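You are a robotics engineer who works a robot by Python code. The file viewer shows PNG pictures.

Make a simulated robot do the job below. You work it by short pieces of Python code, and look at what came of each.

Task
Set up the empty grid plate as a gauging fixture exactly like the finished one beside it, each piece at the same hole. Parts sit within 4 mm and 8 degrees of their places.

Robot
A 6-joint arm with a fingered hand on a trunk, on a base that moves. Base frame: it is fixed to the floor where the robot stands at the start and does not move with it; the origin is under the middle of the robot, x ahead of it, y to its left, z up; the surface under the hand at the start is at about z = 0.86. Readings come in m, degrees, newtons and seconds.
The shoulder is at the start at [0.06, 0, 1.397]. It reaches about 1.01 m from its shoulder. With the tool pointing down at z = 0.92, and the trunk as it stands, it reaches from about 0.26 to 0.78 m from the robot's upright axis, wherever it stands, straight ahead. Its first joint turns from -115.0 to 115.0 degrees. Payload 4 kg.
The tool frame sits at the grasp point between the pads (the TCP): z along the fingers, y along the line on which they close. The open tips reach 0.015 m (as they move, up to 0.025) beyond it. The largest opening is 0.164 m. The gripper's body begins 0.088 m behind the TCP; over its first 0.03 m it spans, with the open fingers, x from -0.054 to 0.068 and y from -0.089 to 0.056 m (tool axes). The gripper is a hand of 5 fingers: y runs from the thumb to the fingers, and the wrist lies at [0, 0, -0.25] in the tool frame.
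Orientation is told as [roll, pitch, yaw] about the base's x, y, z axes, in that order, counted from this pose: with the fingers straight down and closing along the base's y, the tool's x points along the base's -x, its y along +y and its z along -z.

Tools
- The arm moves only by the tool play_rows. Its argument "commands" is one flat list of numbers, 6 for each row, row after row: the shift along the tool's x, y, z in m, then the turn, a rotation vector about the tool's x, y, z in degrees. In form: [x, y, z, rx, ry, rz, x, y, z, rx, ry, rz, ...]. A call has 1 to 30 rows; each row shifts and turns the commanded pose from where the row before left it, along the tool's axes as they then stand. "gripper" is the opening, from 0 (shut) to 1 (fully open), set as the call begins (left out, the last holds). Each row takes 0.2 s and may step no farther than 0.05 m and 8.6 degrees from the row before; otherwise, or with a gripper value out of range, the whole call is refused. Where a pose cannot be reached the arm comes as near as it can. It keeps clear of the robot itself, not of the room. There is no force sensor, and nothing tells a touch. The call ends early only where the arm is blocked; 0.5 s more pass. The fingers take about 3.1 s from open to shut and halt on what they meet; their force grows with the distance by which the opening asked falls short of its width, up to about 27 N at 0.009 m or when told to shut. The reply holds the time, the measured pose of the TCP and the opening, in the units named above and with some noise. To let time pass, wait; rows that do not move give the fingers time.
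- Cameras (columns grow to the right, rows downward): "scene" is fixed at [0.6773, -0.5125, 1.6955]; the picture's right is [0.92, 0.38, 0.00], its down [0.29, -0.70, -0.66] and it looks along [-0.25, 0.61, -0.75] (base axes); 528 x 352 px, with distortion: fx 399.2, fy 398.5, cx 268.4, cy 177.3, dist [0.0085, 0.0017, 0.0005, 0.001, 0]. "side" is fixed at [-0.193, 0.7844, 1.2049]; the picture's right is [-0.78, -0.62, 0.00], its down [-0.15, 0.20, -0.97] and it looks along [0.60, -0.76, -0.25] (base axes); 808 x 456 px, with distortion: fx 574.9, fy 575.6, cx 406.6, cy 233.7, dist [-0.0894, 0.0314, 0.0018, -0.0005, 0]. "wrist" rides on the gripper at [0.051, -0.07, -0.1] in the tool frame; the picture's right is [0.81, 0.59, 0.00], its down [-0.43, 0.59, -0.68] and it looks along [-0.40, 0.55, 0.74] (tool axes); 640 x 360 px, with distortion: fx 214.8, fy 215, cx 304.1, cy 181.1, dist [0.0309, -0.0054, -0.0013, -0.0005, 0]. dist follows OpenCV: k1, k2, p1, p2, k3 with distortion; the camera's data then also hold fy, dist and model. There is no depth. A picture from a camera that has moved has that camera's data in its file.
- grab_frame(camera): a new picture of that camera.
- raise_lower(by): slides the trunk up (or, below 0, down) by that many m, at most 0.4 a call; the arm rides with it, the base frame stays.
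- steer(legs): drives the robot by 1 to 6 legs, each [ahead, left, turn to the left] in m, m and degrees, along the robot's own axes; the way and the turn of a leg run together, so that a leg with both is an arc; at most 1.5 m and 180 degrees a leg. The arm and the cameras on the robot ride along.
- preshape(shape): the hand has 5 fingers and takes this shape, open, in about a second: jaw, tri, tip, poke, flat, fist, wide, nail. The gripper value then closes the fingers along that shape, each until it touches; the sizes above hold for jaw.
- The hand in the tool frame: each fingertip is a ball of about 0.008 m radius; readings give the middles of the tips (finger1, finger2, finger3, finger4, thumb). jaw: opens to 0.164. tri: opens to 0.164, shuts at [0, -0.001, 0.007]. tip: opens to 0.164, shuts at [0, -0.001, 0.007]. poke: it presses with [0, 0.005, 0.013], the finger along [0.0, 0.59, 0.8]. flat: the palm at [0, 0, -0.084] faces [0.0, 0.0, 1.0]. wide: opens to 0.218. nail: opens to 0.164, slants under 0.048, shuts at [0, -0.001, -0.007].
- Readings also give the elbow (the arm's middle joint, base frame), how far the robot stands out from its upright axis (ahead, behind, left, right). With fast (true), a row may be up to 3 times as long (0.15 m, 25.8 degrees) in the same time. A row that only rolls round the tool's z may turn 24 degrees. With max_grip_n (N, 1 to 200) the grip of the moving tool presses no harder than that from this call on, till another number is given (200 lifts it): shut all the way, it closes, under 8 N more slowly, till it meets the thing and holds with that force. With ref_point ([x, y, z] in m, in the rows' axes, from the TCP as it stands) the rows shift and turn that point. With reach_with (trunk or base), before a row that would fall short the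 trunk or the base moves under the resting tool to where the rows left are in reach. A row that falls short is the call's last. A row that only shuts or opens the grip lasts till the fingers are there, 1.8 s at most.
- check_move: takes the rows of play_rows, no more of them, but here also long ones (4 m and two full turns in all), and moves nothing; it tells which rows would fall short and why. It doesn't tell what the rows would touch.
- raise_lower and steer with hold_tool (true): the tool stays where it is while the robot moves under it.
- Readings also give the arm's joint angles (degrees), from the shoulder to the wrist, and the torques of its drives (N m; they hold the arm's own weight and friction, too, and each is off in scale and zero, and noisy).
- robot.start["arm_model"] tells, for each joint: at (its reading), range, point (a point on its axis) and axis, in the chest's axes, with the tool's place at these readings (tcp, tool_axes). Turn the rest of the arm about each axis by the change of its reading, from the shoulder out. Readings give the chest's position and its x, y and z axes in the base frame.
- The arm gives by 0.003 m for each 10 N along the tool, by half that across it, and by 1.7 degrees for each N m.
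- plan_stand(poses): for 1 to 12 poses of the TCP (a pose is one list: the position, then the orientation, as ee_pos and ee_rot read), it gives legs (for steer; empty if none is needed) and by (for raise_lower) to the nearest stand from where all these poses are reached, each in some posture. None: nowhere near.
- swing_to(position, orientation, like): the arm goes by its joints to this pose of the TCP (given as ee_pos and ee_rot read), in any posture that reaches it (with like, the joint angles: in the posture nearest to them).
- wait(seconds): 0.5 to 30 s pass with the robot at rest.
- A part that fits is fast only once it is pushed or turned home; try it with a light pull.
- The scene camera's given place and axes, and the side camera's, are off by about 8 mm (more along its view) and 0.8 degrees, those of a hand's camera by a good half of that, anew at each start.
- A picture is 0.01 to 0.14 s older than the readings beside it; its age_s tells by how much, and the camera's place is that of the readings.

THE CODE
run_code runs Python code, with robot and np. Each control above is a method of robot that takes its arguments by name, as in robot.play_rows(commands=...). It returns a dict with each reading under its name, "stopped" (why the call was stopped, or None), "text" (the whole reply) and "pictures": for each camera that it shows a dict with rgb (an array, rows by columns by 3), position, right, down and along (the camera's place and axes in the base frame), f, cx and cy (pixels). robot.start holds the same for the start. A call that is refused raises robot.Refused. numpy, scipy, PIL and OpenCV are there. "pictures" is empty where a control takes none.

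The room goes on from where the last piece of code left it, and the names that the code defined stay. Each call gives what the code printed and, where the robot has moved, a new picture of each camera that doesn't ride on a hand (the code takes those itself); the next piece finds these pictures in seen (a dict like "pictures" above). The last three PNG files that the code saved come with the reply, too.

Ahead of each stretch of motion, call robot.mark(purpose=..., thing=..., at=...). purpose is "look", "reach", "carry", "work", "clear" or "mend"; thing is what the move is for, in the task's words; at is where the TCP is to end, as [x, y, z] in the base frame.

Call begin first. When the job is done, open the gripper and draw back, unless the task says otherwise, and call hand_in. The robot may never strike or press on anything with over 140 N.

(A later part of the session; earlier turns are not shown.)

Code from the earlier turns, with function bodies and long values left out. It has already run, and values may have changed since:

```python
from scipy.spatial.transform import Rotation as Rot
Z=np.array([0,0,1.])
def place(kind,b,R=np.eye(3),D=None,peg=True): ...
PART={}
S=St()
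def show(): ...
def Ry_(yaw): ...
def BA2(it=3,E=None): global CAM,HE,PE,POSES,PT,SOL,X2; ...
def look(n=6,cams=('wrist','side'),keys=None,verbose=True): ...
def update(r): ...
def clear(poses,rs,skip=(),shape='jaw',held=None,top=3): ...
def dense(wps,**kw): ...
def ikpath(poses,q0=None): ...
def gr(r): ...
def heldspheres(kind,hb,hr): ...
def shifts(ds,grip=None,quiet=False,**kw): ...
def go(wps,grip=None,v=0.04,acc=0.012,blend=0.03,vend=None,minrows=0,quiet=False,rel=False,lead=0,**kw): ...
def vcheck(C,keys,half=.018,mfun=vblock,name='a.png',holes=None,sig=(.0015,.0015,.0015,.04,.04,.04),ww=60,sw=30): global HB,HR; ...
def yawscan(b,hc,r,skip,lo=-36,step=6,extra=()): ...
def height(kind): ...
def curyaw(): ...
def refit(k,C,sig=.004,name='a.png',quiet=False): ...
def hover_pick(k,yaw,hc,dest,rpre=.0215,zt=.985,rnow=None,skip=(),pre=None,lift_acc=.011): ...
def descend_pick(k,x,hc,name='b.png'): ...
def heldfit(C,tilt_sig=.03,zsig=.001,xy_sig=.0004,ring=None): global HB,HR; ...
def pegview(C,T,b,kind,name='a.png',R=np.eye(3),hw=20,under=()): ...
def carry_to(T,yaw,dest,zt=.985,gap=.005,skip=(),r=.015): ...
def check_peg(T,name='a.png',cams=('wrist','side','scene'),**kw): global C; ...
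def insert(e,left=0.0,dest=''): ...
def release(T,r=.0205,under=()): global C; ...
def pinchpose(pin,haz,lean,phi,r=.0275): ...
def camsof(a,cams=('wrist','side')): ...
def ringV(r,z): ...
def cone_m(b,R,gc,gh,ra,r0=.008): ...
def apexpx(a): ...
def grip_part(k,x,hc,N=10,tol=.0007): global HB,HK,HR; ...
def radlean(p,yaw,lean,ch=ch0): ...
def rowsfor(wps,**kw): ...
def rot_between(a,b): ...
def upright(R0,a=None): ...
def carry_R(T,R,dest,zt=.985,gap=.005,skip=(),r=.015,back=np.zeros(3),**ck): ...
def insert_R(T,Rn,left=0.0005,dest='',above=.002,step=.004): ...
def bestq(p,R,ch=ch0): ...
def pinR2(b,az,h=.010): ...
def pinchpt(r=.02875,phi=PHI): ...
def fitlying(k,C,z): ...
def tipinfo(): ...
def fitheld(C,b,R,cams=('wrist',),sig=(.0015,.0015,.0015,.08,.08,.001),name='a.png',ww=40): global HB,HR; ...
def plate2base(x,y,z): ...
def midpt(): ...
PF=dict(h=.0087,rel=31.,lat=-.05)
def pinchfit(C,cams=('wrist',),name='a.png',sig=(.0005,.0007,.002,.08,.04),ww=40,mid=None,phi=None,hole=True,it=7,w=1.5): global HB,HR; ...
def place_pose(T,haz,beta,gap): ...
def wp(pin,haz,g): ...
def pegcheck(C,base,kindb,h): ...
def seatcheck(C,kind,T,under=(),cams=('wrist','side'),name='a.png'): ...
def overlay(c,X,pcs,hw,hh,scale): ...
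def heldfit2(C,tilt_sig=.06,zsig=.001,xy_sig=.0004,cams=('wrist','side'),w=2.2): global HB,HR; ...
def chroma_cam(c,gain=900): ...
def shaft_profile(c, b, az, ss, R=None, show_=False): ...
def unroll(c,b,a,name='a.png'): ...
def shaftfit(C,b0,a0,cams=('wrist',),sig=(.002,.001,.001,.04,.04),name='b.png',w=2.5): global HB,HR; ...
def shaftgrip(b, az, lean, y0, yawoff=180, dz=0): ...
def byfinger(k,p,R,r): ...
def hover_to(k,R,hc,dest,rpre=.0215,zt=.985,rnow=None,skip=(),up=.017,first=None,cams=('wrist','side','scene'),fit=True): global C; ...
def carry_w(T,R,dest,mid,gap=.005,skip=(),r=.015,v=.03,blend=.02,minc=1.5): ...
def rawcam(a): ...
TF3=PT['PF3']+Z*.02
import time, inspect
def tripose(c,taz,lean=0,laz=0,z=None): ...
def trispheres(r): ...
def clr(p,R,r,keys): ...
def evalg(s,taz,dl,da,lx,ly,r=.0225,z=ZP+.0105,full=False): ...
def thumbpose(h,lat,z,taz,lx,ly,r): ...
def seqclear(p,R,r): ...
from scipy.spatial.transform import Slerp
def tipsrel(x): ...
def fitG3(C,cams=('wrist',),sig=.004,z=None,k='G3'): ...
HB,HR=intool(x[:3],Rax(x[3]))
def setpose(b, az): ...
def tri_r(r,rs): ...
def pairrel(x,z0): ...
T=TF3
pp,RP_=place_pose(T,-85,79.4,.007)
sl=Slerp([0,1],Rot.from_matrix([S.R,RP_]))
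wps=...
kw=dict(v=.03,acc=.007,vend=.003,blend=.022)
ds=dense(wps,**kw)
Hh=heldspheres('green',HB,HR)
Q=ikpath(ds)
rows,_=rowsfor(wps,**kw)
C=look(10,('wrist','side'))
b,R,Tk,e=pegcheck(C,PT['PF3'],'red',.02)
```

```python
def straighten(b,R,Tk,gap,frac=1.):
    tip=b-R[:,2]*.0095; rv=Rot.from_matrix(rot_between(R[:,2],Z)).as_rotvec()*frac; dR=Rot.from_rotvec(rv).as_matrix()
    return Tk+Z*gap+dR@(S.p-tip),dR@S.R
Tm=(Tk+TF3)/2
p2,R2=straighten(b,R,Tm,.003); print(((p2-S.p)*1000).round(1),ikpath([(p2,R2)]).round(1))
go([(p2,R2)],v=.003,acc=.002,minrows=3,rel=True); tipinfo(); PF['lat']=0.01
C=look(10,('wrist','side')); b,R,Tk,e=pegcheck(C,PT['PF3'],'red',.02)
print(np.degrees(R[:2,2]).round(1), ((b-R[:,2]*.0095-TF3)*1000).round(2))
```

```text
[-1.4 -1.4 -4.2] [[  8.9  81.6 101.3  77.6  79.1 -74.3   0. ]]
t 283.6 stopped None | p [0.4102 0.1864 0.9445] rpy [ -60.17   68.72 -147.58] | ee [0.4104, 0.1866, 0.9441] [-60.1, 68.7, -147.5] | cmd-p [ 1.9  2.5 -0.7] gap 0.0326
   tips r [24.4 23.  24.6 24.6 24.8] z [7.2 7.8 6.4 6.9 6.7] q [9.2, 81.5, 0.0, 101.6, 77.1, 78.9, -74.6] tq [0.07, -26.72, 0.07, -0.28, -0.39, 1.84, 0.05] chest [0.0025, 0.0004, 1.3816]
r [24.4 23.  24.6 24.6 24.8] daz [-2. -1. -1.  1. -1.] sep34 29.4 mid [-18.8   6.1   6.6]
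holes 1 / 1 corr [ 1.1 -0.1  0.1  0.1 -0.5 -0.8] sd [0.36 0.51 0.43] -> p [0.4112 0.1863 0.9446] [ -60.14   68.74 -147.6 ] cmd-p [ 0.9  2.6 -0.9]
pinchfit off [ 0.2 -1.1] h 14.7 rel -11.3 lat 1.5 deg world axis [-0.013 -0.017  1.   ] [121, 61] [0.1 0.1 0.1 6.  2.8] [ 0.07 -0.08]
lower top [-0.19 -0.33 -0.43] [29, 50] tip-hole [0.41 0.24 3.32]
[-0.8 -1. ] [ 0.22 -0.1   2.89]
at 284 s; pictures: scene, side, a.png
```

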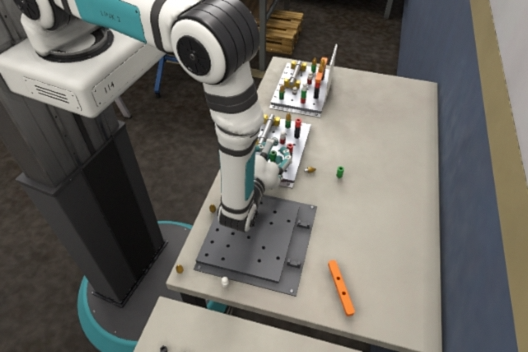

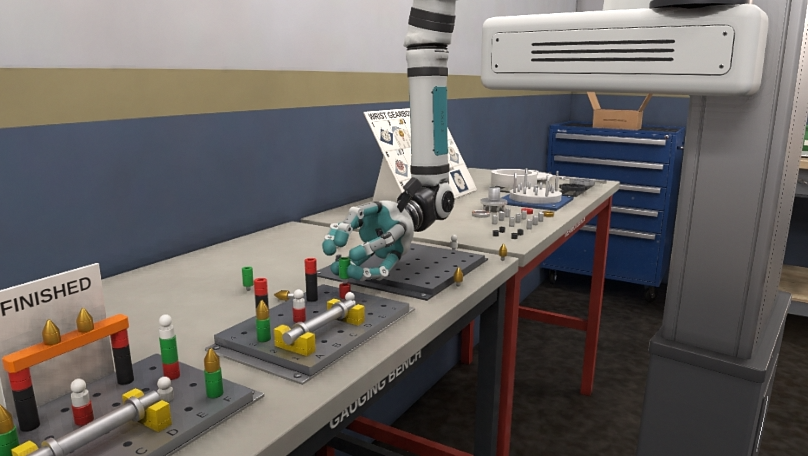

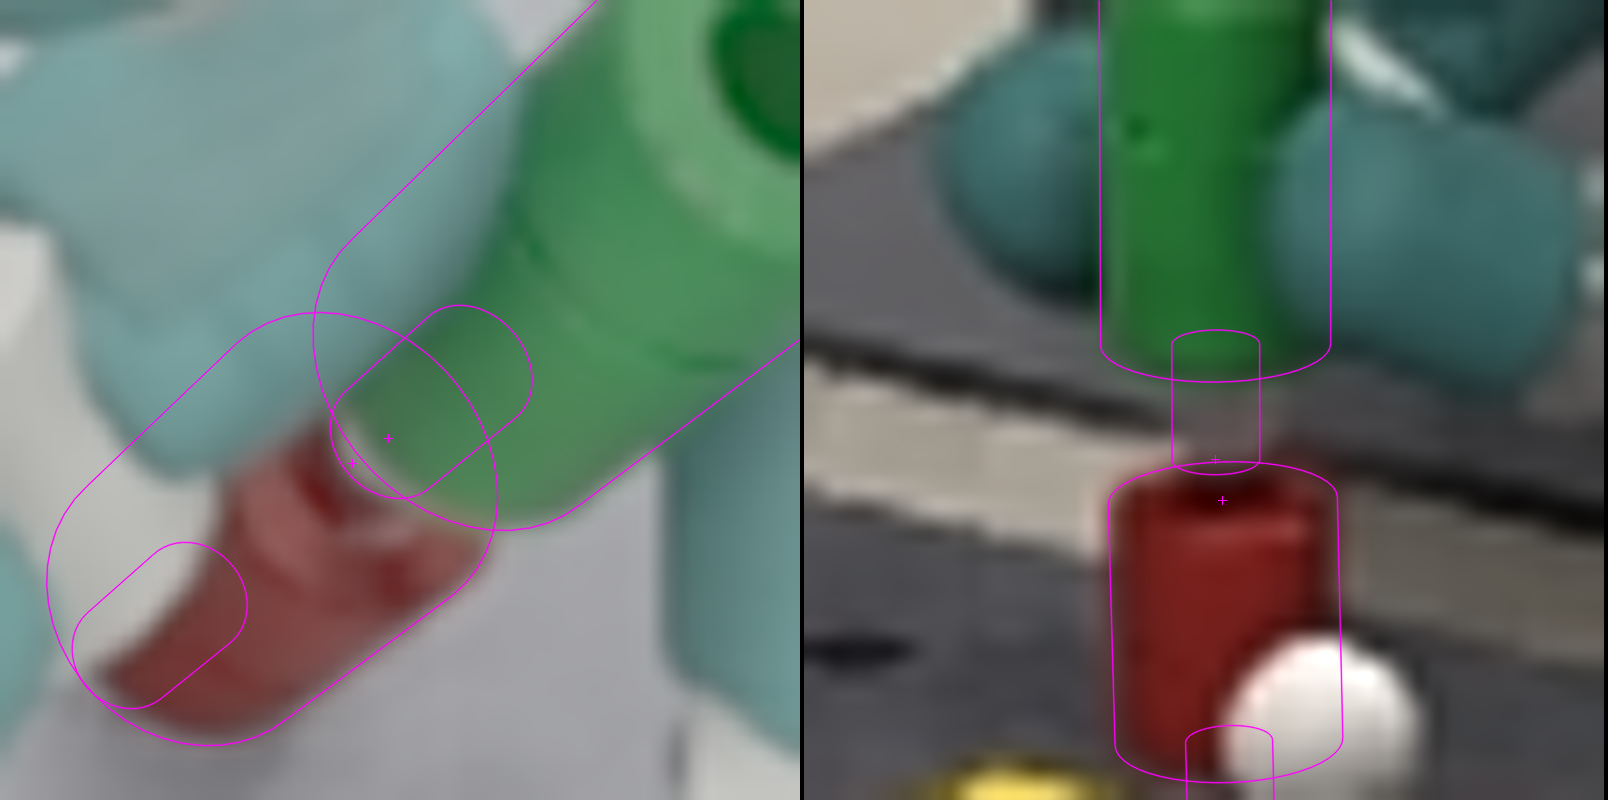

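```python
def trunk(by):
    r=robot.raise_lower(by=float(by)); S.cp=S.cp+Z*by; update(r); show(); return r
trunk(-.0052); tipinfo()
C=look(10,('wrist','side')); b,R,Tk,e=pegcheck(C,PT['PF3'],'red',.02)
print(np.degrees(R[:2,2]).round(1), ((b-R[:,2]*.0095-TF3)*1000).round(2))
```

```text
t 284.6 stopped None | p [0.4103 0.1872 0.9378] rpy [ -60.13   68.73 -147.63] | ee [0.4104, 0.1871, 0.9374] [-60.1, 68.7, -147.6] | cmd-p [1.8 1.7 0.7] gap 0.0325
   tips r [24.4 23.  25.2 24.6 24.8] z [7.2 7.8 5.6 6.9 6.7] q [9.1, 81.6, 0.0, 101.4, 77.2, 79.0, -74.5] tq [-0.1, -25.27, 0.06, -0.94, -0.39, 1.89, 0.09] chest [0.0027, 0.0007, 1.3765]
r [24.4 23.  25.2 24.6 24.8] daz [-2. -1. -0.  1. -1.] sep34 29.7 mid [-19.    6.3   6.2]
holes 2 / 2 corr [ 1.3 -0.1  0.3  0.6 -0.4 -0.8] sd [0.32 0.47 0.44] -> p [0.4115 0.1871 0.9381] [ -60.17   68.77 -147.72] cmd-p [0.6 1.8 0.4]
pinchfit off [ 0.95 -0.36] h 13.5 rel -12.3 lat 2.1 deg world axis [-0.024 -0.035  0.999] [114, 39] [0.1 0.1 0.1 9.1 4.1] [0.16 0.08]
lower top [ 0.01 -0.07 -0.4 ] [15, 50] tip-hole [ 0.07 -0.09 -2.23]
[-1.4 -2. ] [ 0.08 -0.16 -2.63]
at 285 s; pictures: scene, side, a.png
```

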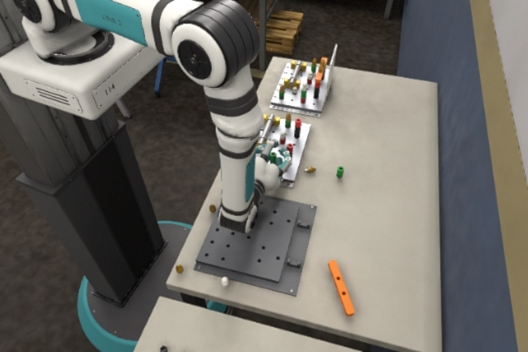

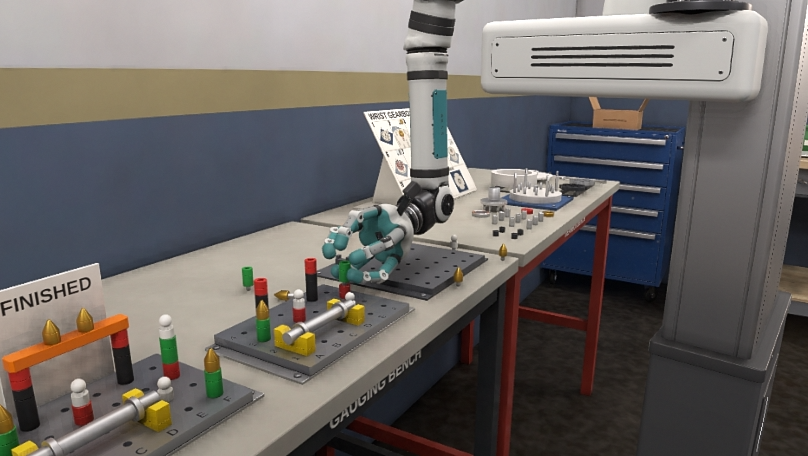

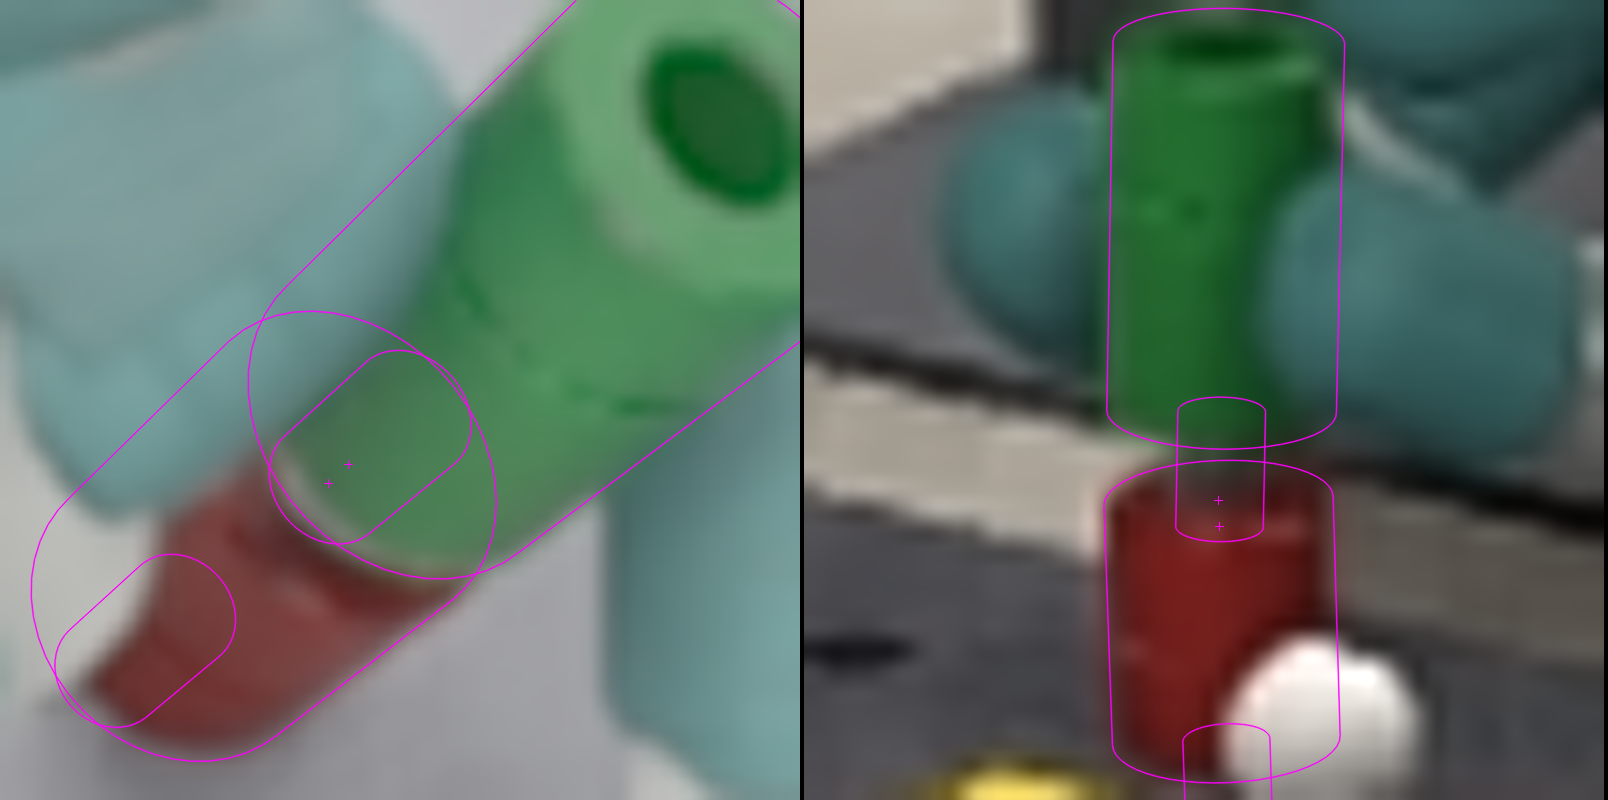

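```python
trunk(-.0045); tipinfo()
C=look(10,('wrist','side')); b,R,Tk,e=pegcheck(C,PT['PF3'],'red',.02)
print(np.degrees(R[:2,2]).round(1), ((b-R[:,2]*.0095-TF3)*1000).round(2))
print(clear([(S.p,S.R)],.044,skip=['G3'],top=4),clear([(S.p,S.R)],.036,top=4))
```

```text
t 285.3 stopped None | p [0.4108 0.1863 0.9343] rpy [ -60.18   68.75 -147.7 ] | ee [0.411, 0.1864, 0.9334] [-60.1, 68.8, -147.7] | cmd-p [ 1.3  2.6 -0.3] gap 0.0325
   tips r [24.4 23.  24.6 24.3 24.8] z [7.2 7.8 6.5 5.7 6.7] q [9.2, 81.4, 0.0, 101.6, 77.1, 79.0, -74.4] tq [-0.18, -25.23, 0.37, -0.66, -0.41, 1.91, 0.06] chest [0.0023, 0.0014, 1.3714]
r [24.4 23.  24.6 24.3 24.8] daz [-2. -1. -0.  2. -1.] sep34 29.5 mid [-18.6   5.8   6.1]
holes 2 / 2 corr [ 0.8 -0.1  0.3  0.4 -0.4 -0.3] sd [0.3  0.47 0.43] -> p [0.4116 0.1862 0.9346] [ -60.2    68.78 -147.74] cmd-p [ 0.5  2.7 -0.6]
pinchfit off [ 0.26 -1.67] h 15.4 rel -12.1 lat 1.8 deg world axis [-0.019 -0.033  0.999] [113, 44] [0.1 0.1 0.1 9.6 3.7] [0.16 0.03]
lower top [ 0.29 -0.28 -3.71] [9, 41] tip-hole [ 0.4   0.5  -3.73]
[-1.1 -1.9] [ 0.69  0.22 -7.43]
[(1.7, 'plate', 'f3.2', 0), (8.2, 'R1', 'f4.2', 0), (14.4, 'flange', 'f3.1', 0), (16.9, 'bench', 'f3.0', 0)] [(5.1, 'R1', 'f4.2', 0), (7.2, 'plate', 'f3.2', 0), (16.0, 'R2', 'f2.2', 0), (18.5, 'flange', 'f3.1', 0)]
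at 285 s; pictures: scene, side, a.png
```

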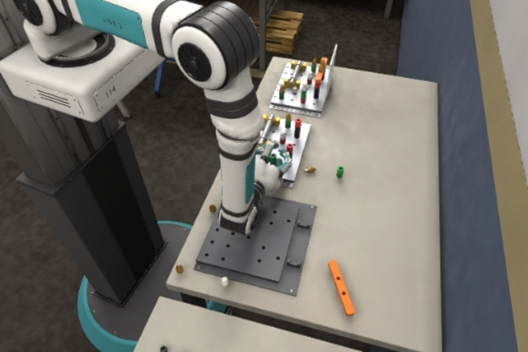

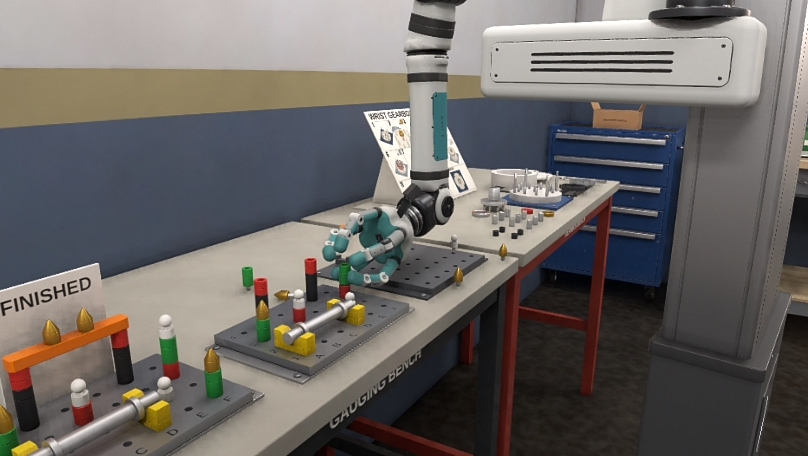

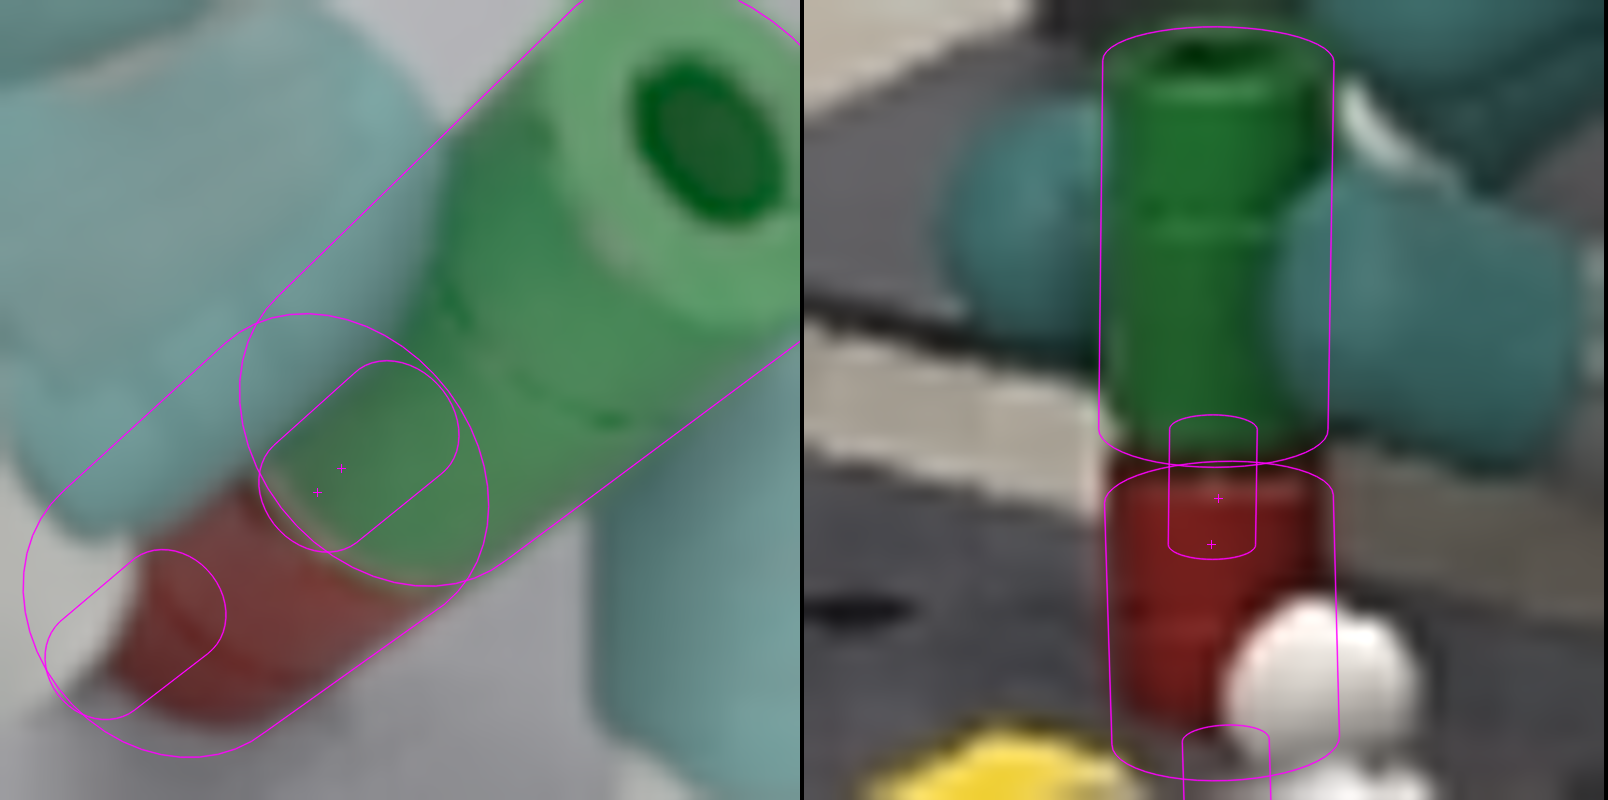

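```python
robot.mark(purpose='clear', thing='green standoff at F3', at=[0.411,0.155,0.96])
shifts([[0,.0005,0],[0,.0005,0],[0,0,0],[0,0,0]],grip=gr(.038),max_grip_n=3); tipinfo()
C=look(8,('wrist','side')); b,R=seatcheck(C,'green',TF3,place('red',PT['PF3']))
```

```text
t 287.0 stopped None | p [0.4101 0.1866 0.9334] rpy [ -60.26   68.72 -147.65] | ee [0.4104, 0.1873, 0.9325] [-60.1, 68.8, -147.4] | cmd-p [2.  3.3 0.6] gap 0.0589
   tips r [38.4 38.7 37.8 38.3 37.8] z [6.  7.3 7.5 7.2 6.5] q [9.0, 81.6, 0.0, 101.5, 77.3, 79.0, -74.5] tq [-0.07, -25.99, 0.32, -0.54, -0.39, 1.94, 0.07] chest [0.0022, 0.0014, 1.3715]
r [38.4 38.7 37.8 38.3 37.8] daz [-0. -1. -0.  1. -0.] sep34 45.2 mid [-29.2   9.1   7.4]
holes 4 / 4 corr [ 1.2  0.4  0.6  0.3 -0.4 -2.1] sd [0.2  0.36 0.42] -> p [0.4113 0.187  0.934 ] [ -60.28   68.75 -147.78] cmd-p [ 0.8  2.9 -0. ]
seat error [ 0.28 -0.82  0.17] tilt [ 0.1 -0.5] [181, 81]
at 287 s; pictures: scene, side, a.png
```

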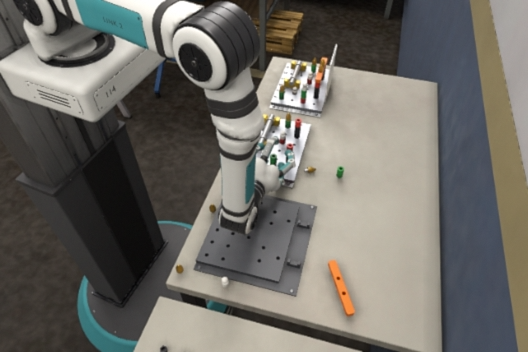

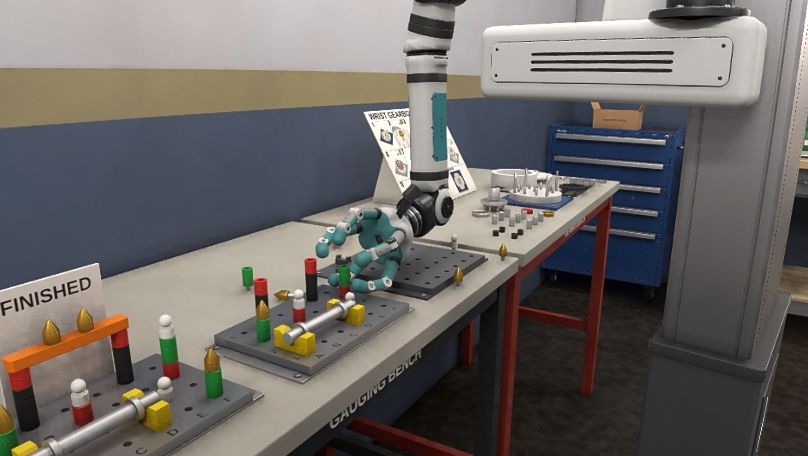

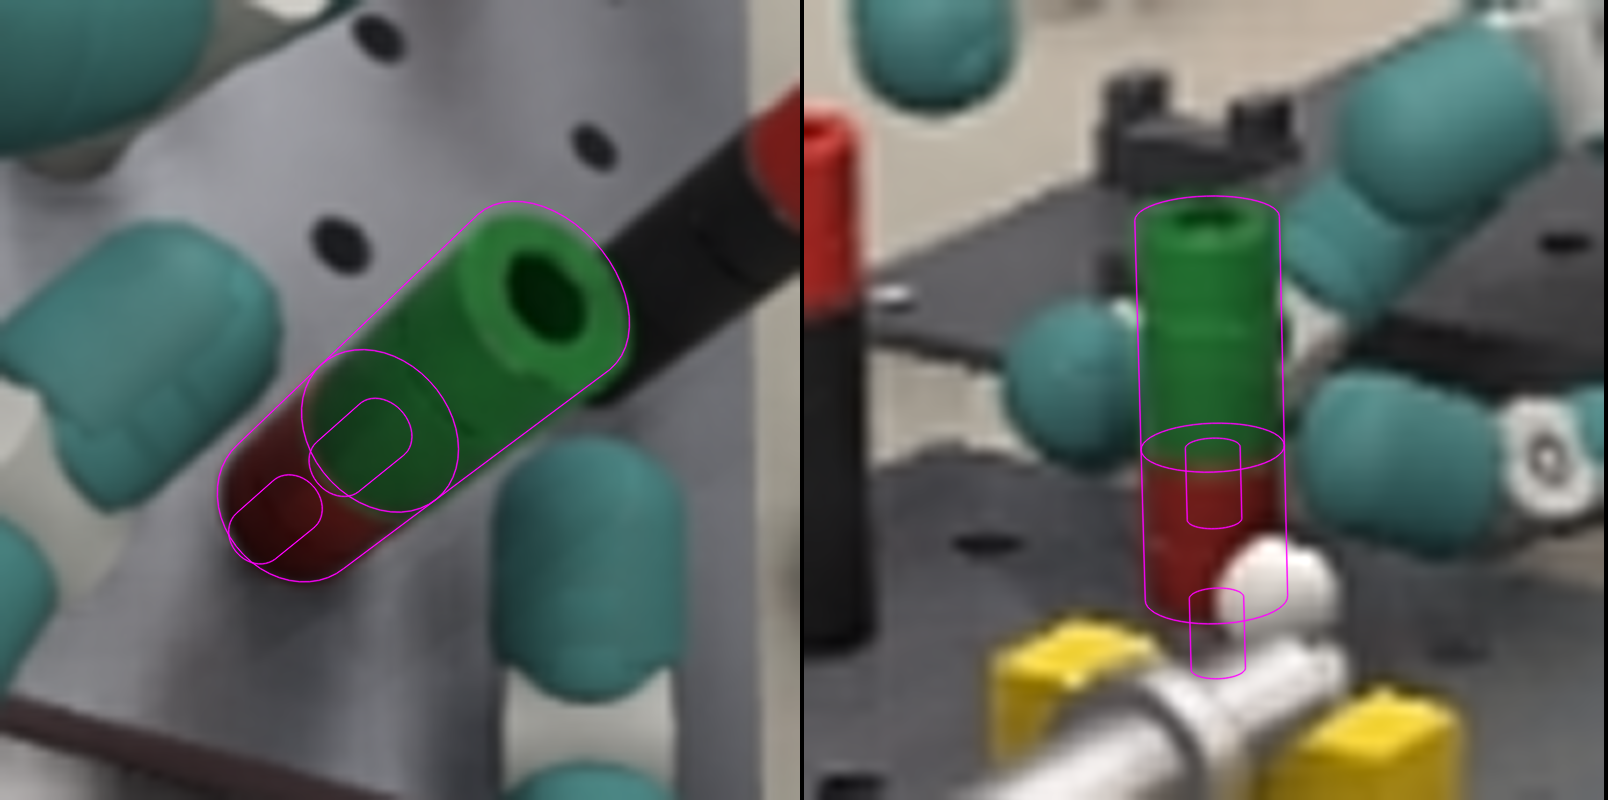

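```python
PART['G3'].update(b=TF3.copy(),lying=False,done=True,az=0.)
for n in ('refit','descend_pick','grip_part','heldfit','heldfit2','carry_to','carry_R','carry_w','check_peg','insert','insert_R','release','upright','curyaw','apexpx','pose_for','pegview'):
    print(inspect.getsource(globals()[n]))
print(yawscan(PART['G2']['b'],.024,.0215,['G2']))
print(yawscan(PT['PF1'],.024,.0205,['G2','plate'],lo=-140))
```

```text
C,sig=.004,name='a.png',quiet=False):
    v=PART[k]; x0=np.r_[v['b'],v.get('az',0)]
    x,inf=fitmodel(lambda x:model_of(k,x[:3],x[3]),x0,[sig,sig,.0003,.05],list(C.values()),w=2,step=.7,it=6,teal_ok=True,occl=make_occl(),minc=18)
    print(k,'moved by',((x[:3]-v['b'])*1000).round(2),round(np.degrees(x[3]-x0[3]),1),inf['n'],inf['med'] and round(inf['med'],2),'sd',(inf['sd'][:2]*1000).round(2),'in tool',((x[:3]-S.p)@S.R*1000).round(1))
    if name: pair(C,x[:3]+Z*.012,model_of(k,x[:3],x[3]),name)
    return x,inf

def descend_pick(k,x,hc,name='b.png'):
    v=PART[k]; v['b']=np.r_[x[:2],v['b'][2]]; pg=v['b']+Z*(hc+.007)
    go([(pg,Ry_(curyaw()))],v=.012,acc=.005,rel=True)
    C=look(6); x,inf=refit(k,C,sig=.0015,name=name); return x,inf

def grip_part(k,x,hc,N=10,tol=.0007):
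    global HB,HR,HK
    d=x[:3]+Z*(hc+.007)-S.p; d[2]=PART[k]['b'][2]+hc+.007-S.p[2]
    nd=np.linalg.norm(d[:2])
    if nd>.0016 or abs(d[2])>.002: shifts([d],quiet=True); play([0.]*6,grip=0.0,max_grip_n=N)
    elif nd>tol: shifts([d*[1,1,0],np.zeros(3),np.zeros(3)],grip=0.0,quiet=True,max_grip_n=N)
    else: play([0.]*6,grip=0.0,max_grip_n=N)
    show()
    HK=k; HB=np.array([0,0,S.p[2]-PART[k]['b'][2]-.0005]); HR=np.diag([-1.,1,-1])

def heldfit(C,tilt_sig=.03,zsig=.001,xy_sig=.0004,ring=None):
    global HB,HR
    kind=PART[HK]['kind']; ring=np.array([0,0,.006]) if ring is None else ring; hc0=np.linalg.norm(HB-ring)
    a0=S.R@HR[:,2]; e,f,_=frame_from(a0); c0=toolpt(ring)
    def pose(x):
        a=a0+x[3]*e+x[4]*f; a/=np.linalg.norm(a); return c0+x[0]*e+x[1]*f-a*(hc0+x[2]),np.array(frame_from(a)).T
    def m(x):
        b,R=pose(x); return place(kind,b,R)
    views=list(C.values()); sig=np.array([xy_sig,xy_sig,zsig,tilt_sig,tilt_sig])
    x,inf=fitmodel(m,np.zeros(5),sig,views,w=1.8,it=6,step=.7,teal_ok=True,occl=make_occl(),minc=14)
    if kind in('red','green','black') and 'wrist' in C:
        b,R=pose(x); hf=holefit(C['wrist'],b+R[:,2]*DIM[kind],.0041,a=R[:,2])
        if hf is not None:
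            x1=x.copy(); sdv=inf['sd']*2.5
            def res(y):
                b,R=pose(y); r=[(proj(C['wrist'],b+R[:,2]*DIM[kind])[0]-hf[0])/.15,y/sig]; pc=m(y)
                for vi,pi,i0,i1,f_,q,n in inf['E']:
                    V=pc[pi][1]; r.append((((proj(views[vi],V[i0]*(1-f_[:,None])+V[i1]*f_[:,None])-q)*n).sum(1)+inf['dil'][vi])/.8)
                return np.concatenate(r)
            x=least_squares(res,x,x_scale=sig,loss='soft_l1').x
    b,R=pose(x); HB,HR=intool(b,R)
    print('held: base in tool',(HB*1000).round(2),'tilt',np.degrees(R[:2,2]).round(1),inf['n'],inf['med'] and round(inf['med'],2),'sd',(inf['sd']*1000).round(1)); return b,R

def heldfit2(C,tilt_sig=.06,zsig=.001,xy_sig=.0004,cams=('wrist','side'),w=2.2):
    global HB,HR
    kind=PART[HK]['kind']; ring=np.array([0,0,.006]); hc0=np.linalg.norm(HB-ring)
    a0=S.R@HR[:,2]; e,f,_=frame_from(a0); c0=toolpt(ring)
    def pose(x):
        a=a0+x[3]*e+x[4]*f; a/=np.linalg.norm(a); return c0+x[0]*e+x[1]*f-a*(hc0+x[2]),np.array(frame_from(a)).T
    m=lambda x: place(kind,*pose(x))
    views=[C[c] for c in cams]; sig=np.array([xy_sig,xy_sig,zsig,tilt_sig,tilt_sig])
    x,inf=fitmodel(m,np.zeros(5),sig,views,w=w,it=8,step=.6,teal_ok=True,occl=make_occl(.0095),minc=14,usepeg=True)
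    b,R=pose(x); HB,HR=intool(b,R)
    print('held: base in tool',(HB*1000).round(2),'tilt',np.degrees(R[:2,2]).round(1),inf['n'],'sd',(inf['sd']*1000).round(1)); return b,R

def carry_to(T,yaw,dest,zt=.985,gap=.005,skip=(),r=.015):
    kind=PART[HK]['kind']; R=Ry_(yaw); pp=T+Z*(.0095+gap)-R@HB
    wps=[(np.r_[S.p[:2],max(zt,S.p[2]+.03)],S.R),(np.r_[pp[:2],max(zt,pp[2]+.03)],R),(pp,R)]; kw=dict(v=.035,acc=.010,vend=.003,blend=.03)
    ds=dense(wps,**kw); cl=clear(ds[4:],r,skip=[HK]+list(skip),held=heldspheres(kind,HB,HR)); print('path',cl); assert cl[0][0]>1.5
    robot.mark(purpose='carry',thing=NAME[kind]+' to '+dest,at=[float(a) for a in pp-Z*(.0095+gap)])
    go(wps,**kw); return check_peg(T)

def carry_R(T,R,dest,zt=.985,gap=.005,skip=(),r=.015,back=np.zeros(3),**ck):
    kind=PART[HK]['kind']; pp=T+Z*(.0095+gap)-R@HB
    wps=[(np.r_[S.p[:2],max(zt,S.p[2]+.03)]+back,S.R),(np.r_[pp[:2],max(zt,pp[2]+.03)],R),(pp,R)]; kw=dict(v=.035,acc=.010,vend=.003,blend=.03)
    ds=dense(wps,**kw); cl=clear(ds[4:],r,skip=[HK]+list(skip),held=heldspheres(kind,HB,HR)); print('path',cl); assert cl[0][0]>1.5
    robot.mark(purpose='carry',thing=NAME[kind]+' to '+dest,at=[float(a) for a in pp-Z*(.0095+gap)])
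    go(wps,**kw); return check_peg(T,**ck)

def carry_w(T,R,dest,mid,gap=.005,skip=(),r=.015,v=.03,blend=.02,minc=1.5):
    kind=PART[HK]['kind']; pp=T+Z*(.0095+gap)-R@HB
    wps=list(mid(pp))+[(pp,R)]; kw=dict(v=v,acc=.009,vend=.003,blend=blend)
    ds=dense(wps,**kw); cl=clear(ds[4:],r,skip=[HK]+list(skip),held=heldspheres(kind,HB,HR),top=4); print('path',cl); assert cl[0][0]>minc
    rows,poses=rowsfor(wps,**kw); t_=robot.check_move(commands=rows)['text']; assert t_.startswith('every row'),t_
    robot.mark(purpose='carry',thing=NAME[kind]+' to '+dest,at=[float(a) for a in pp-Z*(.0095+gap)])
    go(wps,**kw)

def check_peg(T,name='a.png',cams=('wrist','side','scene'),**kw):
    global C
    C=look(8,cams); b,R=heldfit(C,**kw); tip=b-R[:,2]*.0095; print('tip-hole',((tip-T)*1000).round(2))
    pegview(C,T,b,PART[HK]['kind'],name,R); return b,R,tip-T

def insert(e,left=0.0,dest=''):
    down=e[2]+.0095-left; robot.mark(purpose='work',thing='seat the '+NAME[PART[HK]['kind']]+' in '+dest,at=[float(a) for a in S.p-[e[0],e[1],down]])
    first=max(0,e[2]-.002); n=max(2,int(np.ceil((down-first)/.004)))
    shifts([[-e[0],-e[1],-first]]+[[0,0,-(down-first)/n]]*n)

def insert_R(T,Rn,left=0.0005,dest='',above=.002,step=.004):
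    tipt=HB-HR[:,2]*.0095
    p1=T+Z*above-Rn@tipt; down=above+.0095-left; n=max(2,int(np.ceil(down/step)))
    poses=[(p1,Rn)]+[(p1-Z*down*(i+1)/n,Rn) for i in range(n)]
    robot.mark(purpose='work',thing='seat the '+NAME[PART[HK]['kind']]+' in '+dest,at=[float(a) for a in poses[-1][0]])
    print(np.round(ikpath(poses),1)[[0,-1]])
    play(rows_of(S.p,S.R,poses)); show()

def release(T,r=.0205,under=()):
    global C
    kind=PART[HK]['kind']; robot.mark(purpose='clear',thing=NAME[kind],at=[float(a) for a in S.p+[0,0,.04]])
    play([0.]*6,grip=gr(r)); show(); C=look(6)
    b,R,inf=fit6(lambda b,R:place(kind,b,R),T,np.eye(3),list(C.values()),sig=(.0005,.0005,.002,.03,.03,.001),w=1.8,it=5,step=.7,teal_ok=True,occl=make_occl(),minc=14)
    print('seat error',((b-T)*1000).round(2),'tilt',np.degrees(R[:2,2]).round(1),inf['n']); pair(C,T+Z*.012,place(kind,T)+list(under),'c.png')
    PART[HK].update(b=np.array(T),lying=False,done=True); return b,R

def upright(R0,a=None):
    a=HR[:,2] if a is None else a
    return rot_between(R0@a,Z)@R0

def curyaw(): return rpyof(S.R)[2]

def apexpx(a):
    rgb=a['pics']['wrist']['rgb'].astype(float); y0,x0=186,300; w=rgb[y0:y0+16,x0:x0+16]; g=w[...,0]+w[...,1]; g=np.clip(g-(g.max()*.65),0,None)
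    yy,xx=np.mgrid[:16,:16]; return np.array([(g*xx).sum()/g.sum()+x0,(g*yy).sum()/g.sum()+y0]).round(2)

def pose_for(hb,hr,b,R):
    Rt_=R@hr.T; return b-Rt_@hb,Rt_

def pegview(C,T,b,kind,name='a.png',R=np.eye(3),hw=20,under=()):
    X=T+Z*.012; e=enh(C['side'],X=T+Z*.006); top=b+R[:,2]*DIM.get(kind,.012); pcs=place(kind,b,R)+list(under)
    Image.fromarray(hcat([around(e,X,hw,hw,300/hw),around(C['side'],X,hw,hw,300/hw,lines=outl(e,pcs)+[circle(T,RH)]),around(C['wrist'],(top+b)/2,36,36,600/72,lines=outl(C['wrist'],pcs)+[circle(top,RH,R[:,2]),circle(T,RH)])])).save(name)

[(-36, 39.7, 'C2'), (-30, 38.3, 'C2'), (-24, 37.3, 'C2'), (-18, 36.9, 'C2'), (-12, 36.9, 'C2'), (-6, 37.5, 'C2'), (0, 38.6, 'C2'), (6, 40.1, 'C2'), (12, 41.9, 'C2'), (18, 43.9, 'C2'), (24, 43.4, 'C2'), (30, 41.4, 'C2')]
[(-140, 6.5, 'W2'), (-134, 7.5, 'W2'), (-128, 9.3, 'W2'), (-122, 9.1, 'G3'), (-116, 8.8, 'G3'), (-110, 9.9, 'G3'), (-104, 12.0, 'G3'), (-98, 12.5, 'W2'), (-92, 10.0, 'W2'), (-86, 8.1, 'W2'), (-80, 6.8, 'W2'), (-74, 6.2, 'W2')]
at 287 s; pictures: none, as the robot has not moved
```

```python
Rn=Ry_(-100); sl=Slerp([0,1],Rot.from_matrix([S.R,Rn]))
first=[(S.p+np.array([.002,-.036,.016]),S.R),(np.array([.47,.16,.99]),sl(.45).as_matrix())]
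v=PART['G2']; ph=v['b']+Z*(.03+.017+.007); wps=first+[(np.r_[ph[:2],.975],Rn),(ph,Rn)]; kw=dict(v=.04,acc=.010,vend=.003,blend=.03)
ds=dense(wps,**kw); print(len(ds)//4,clear(ds,.038,top=4),clear(ds[16:],.0215,top=3)); Q=ikpath(ds); print(Q[:,-1].max(),Q[:,4].max())
# the fingers close only once they are past the stack: closing speed 26 mm/s, arm 0.25 s late
cl=min(clear([ds[max(i-5,0)]],max(.038-.026*i*.05,.0215),top=1)[0] for i in range(len(ds))); print(cl)
```

```text
17 [(5.0, 'G3', 'f4.2', 0), (6.0, 'R1', 'f3.2', 0), (6.2, 'plate', 'f3.2', 0), (17.5, 'R2', 'f2.2', 0)] [(12.3, 'G2', 'f2.2', 51), (26.6, 'G3', 'f4.2', 0), (47.0, 'bench', 'f1.2', 51)]
7.003031195385002e-11 79.02739707629807
(0.8, 'G3', 'f4.2', 0)
at 287 s; pictures: none, as the robot has not moved
```

```python
robot.mark(purpose='reach',thing='green standoff for F1',at=[float(a) for a in v['b']+Z*.031])
go(wps,**kw); C=look(8,('wrist','side','scene')); x,inf=refit('G2',C)
```

```text
t 290.9 stopped None | p [0.585  0.2433 0.9255] rpy [ -0.03   0.05 -99.97] | ee [0.5854, 0.2435, 0.9251] [0.0, 0.0, -99.9] | cmd-p [ 2.4  3.6 -1.4] gap 0.0591
   tips r [38.4 38.7 37.8 38.3 37.8] z [6.  7.3 7.5 7.2 6.5] q [-24.7, 62.5, 0.0, 85.7, 0.2, 31.6, 34.5] tq [-0.39, -30.52, -0.08, -8.2, -0.33, 0.09, 0.09] chest [0.0024, 0.0022, 1.3712]
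holes 9 / 9 corr [ 0.8 -0.2  0.6 -0.5  0.6  0.8] sd [0.21 0.17 0.41] -> p [0.5858 0.2431 0.926 ] [ -0.06   0.02 -99.92] cmd-p [ 1.6  3.8 -1.9]
G2 moved by [-0.47  0.41 -0.18] -0.0 [165, 79, 40] 0.07 sd [0.06 0.06] in tool [ 1.8  0.1 55.5]
at 291 s; pictures: scene, side, a.png
```

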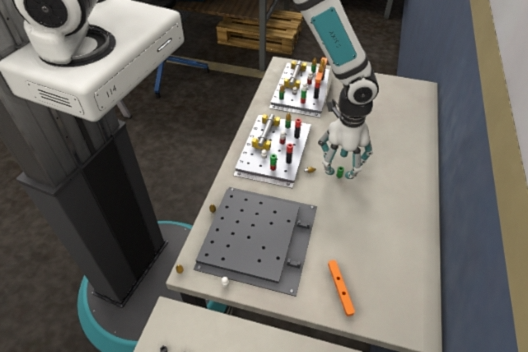

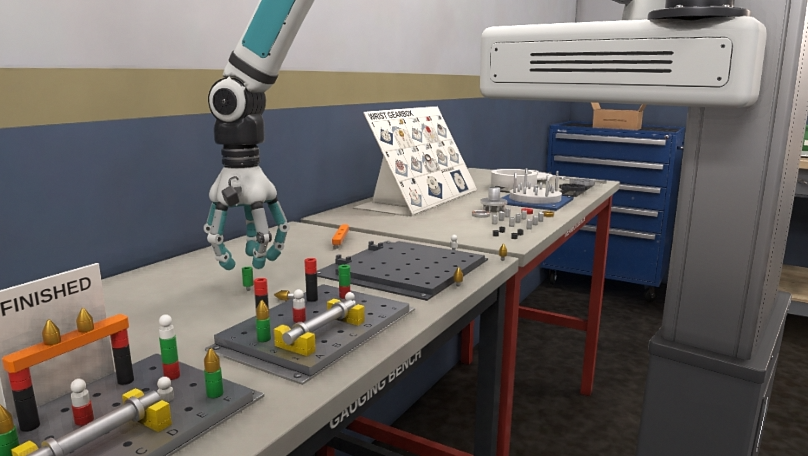

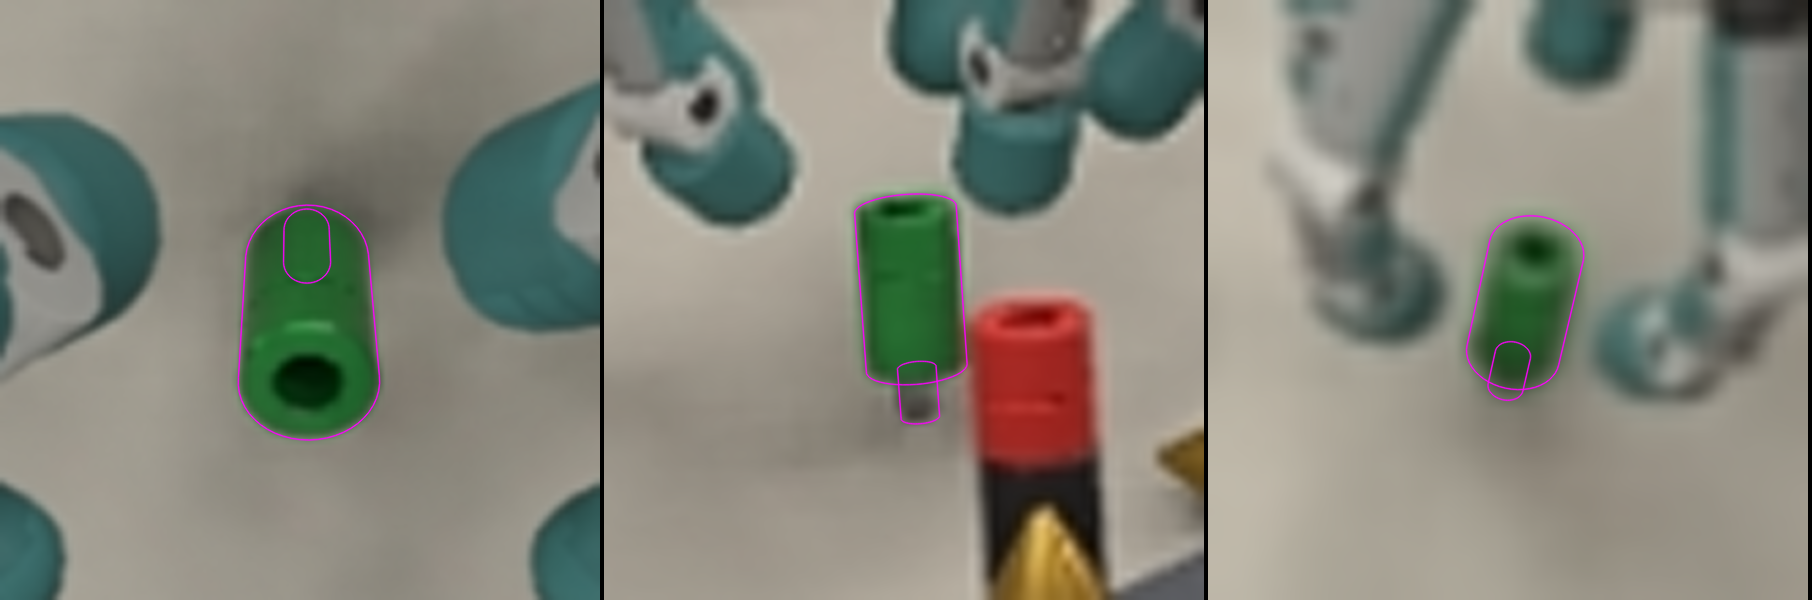

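```python
v=PART['G2']; v['b']=np.r_[x[:2],v['b'][2]]; hc=.023; pg=v['b']+Z*(hc+.007)
go([(pg,Ry_(curyaw()))],grip=gr(.0235),v=.010,acc=.004,rel=True,minrows=5,max_grip_n=10); tipinfo()
C=look(6); x,inf=refit('G2',C,sig=.0015,name='b.png')
```

```text
t 292.4 stopped None | p [0.5874 0.2459 0.9003] rpy [  0.09   0.11 -99.9 ] | ee [0.5871, 0.2457, 0.8992] [0.1, 0.1, -99.9] | cmd-p [ 0.3  2.8 -1.5] gap 0.031
   tips r [21.8 22.3 22.5 22.6 22.8] z [5.2 6.  5.8 7.2 6.6] q [-24.9, 66.2, 0.0, 83.1, 0.3, 30.6, 34.6] tq [-0.15, -32.95, -0.05, -7.36, -0.29, 0.12, 0.0] chest [0.0025, 0.0022, 1.3712]
r [21.8 22.3 22.5 22.6 22.8] daz [ 0. -1.  1.  1. -1.] sep34 26.3 mid [-17.5   5.4   6.5]
holes 7 / 7 corr [-0.5 -0.3  0.2  0.4  2.7 -0.2] sd [0.23 0.16 0.33] -> p [0.5869 0.2456 0.9005] [ -0.06   0.1  -99.92] cmd-p [ 0.8  3.1 -1.7]
G2 moved by [ 0.54 -0.05 -0.11] -0.0 [131, 35] 0.08 sd [0.1 0.1] in tool [-0.9 -0.  29.9]
at 292 s; pictures: scene, side, b.png
```

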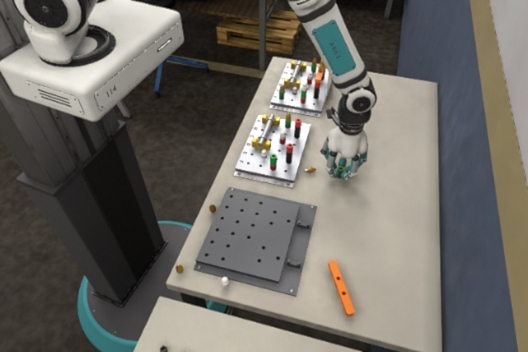

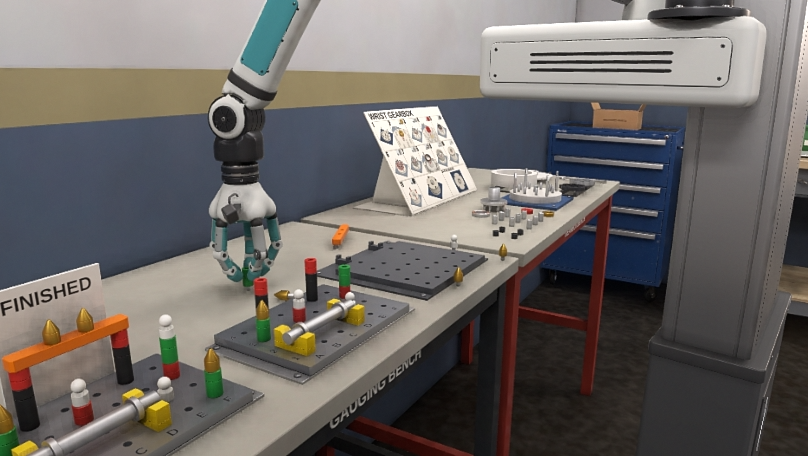

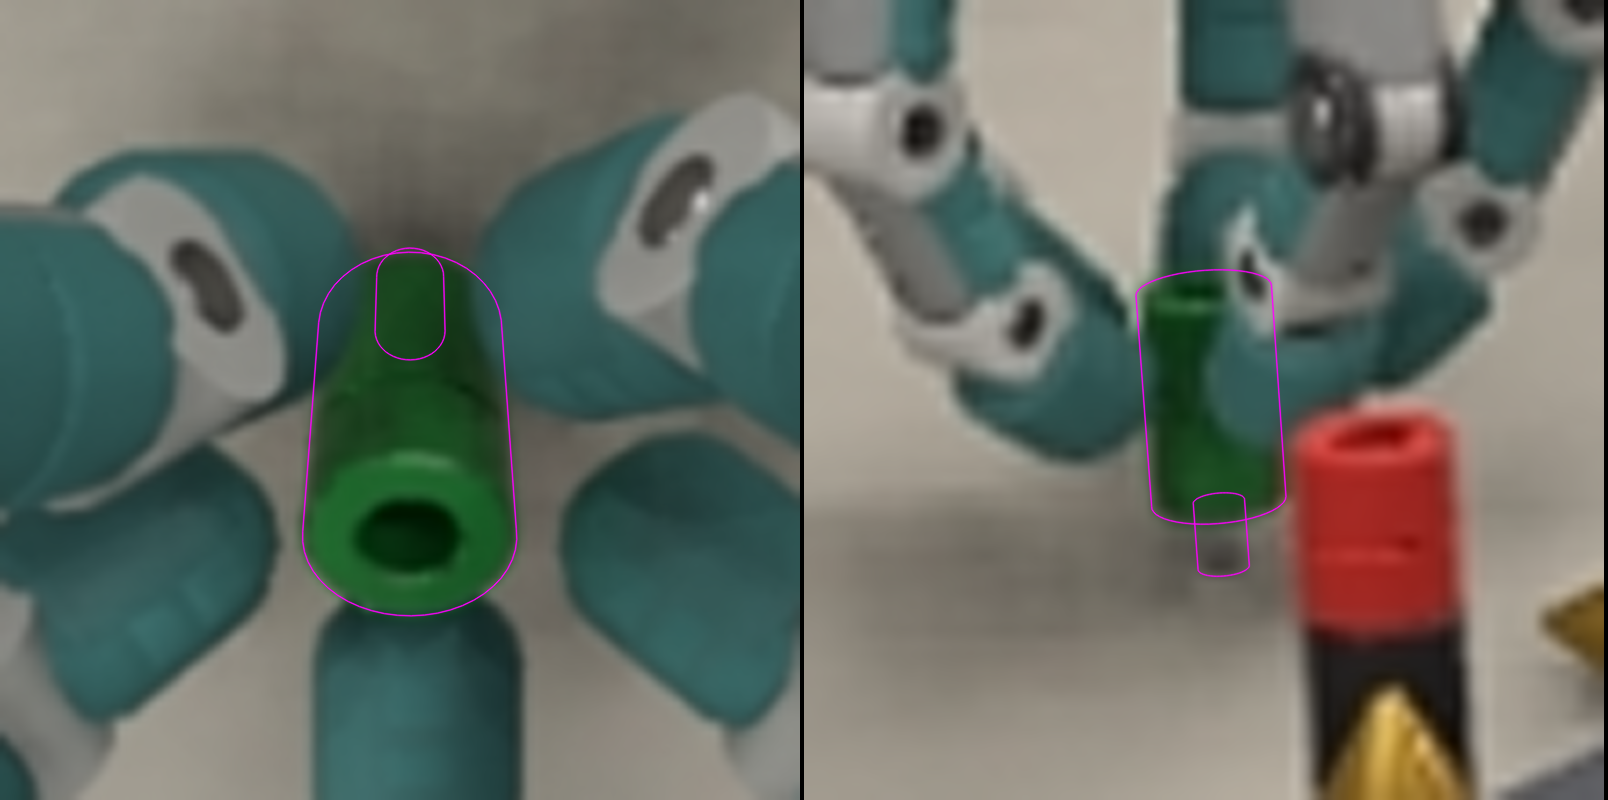

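```python
grip_part('G2',x,hc); tipinfo()
T=PT['PF1']
b,R,e=carry_to(T,-100,'F1',zt=1.0,gap=.005)
```

```text
t 294.0 stopped None | p [0.5867 0.2447 0.8995] rpy [ -0.02   0.09 -99.97] | ee [0.587, 0.2443, 0.8993] [0.0, 0.1, -99.9] | cmd-p [ 0.8  3.1 -0.7] gap 0.0127
   tips r [15.  14.6 13.1 13.5 14.2] z [6.9 7.  6.1 7.  5.3] q [-24.9, 66.1, 0.0, 83.3, 0.3, 30.5, 34.6] tq [0.01, -32.62, 0.12, -7.67, -0.29, 0.21, 0.02] chest [0.0025, 0.0022, 1.3712]
r [15.  14.6 13.1 13.5 14.2] daz [-2. -3. -2. -6.  0.] sep34 14.9 mid [-10.2   4.1   6.6]
path [(4.9, 'plate', 'held', 63), (14.6, 'bench', 'held', 0), (17.6, 'flange', 'held', 63)]
t 297.7 stopped None | p [0.3386 0.1818 0.9175] rpy [  0.06   0.01 -99.94] | ee [0.3391, 0.1823, 0.9167] [0.1, 0.0, -99.9] | cmd-p [1.6 1.5 1.7] gap 0.0115
   tips r [14.3 14.6 14.3 13.3 14.2] z [6.9 7.  5.8 8.9 5.3] q [-32.9, 49.1, 0.0, 130.9, 2.7, -0.2, 40.2] tq [-0.45, -22.53, 0.14, -0.94, -0.31, 0.08, 0.11] chest [0.001, 0.002, 1.3714]
holes 9 / 9 corr [ 1.  -0.2  0.8 -0.9 -1.3  0.8] sd [0.09 0.07 0.17] -> p [0.3396 0.1817 0.9182] [  0.14  -0.03 -99.89] cmd-p [0.6 1.6 0.9]
held: base in tool [ 1.86 -2.01 28.84] tilt [ 2.7 -3.5] [83, 32, 3] 0.15 sd [ 0.2  0.2  0.3 10.   8.9]
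tip-hole [-1.86  3.62  2.95]
at 298 s; pictures: scene, side, a.png
```

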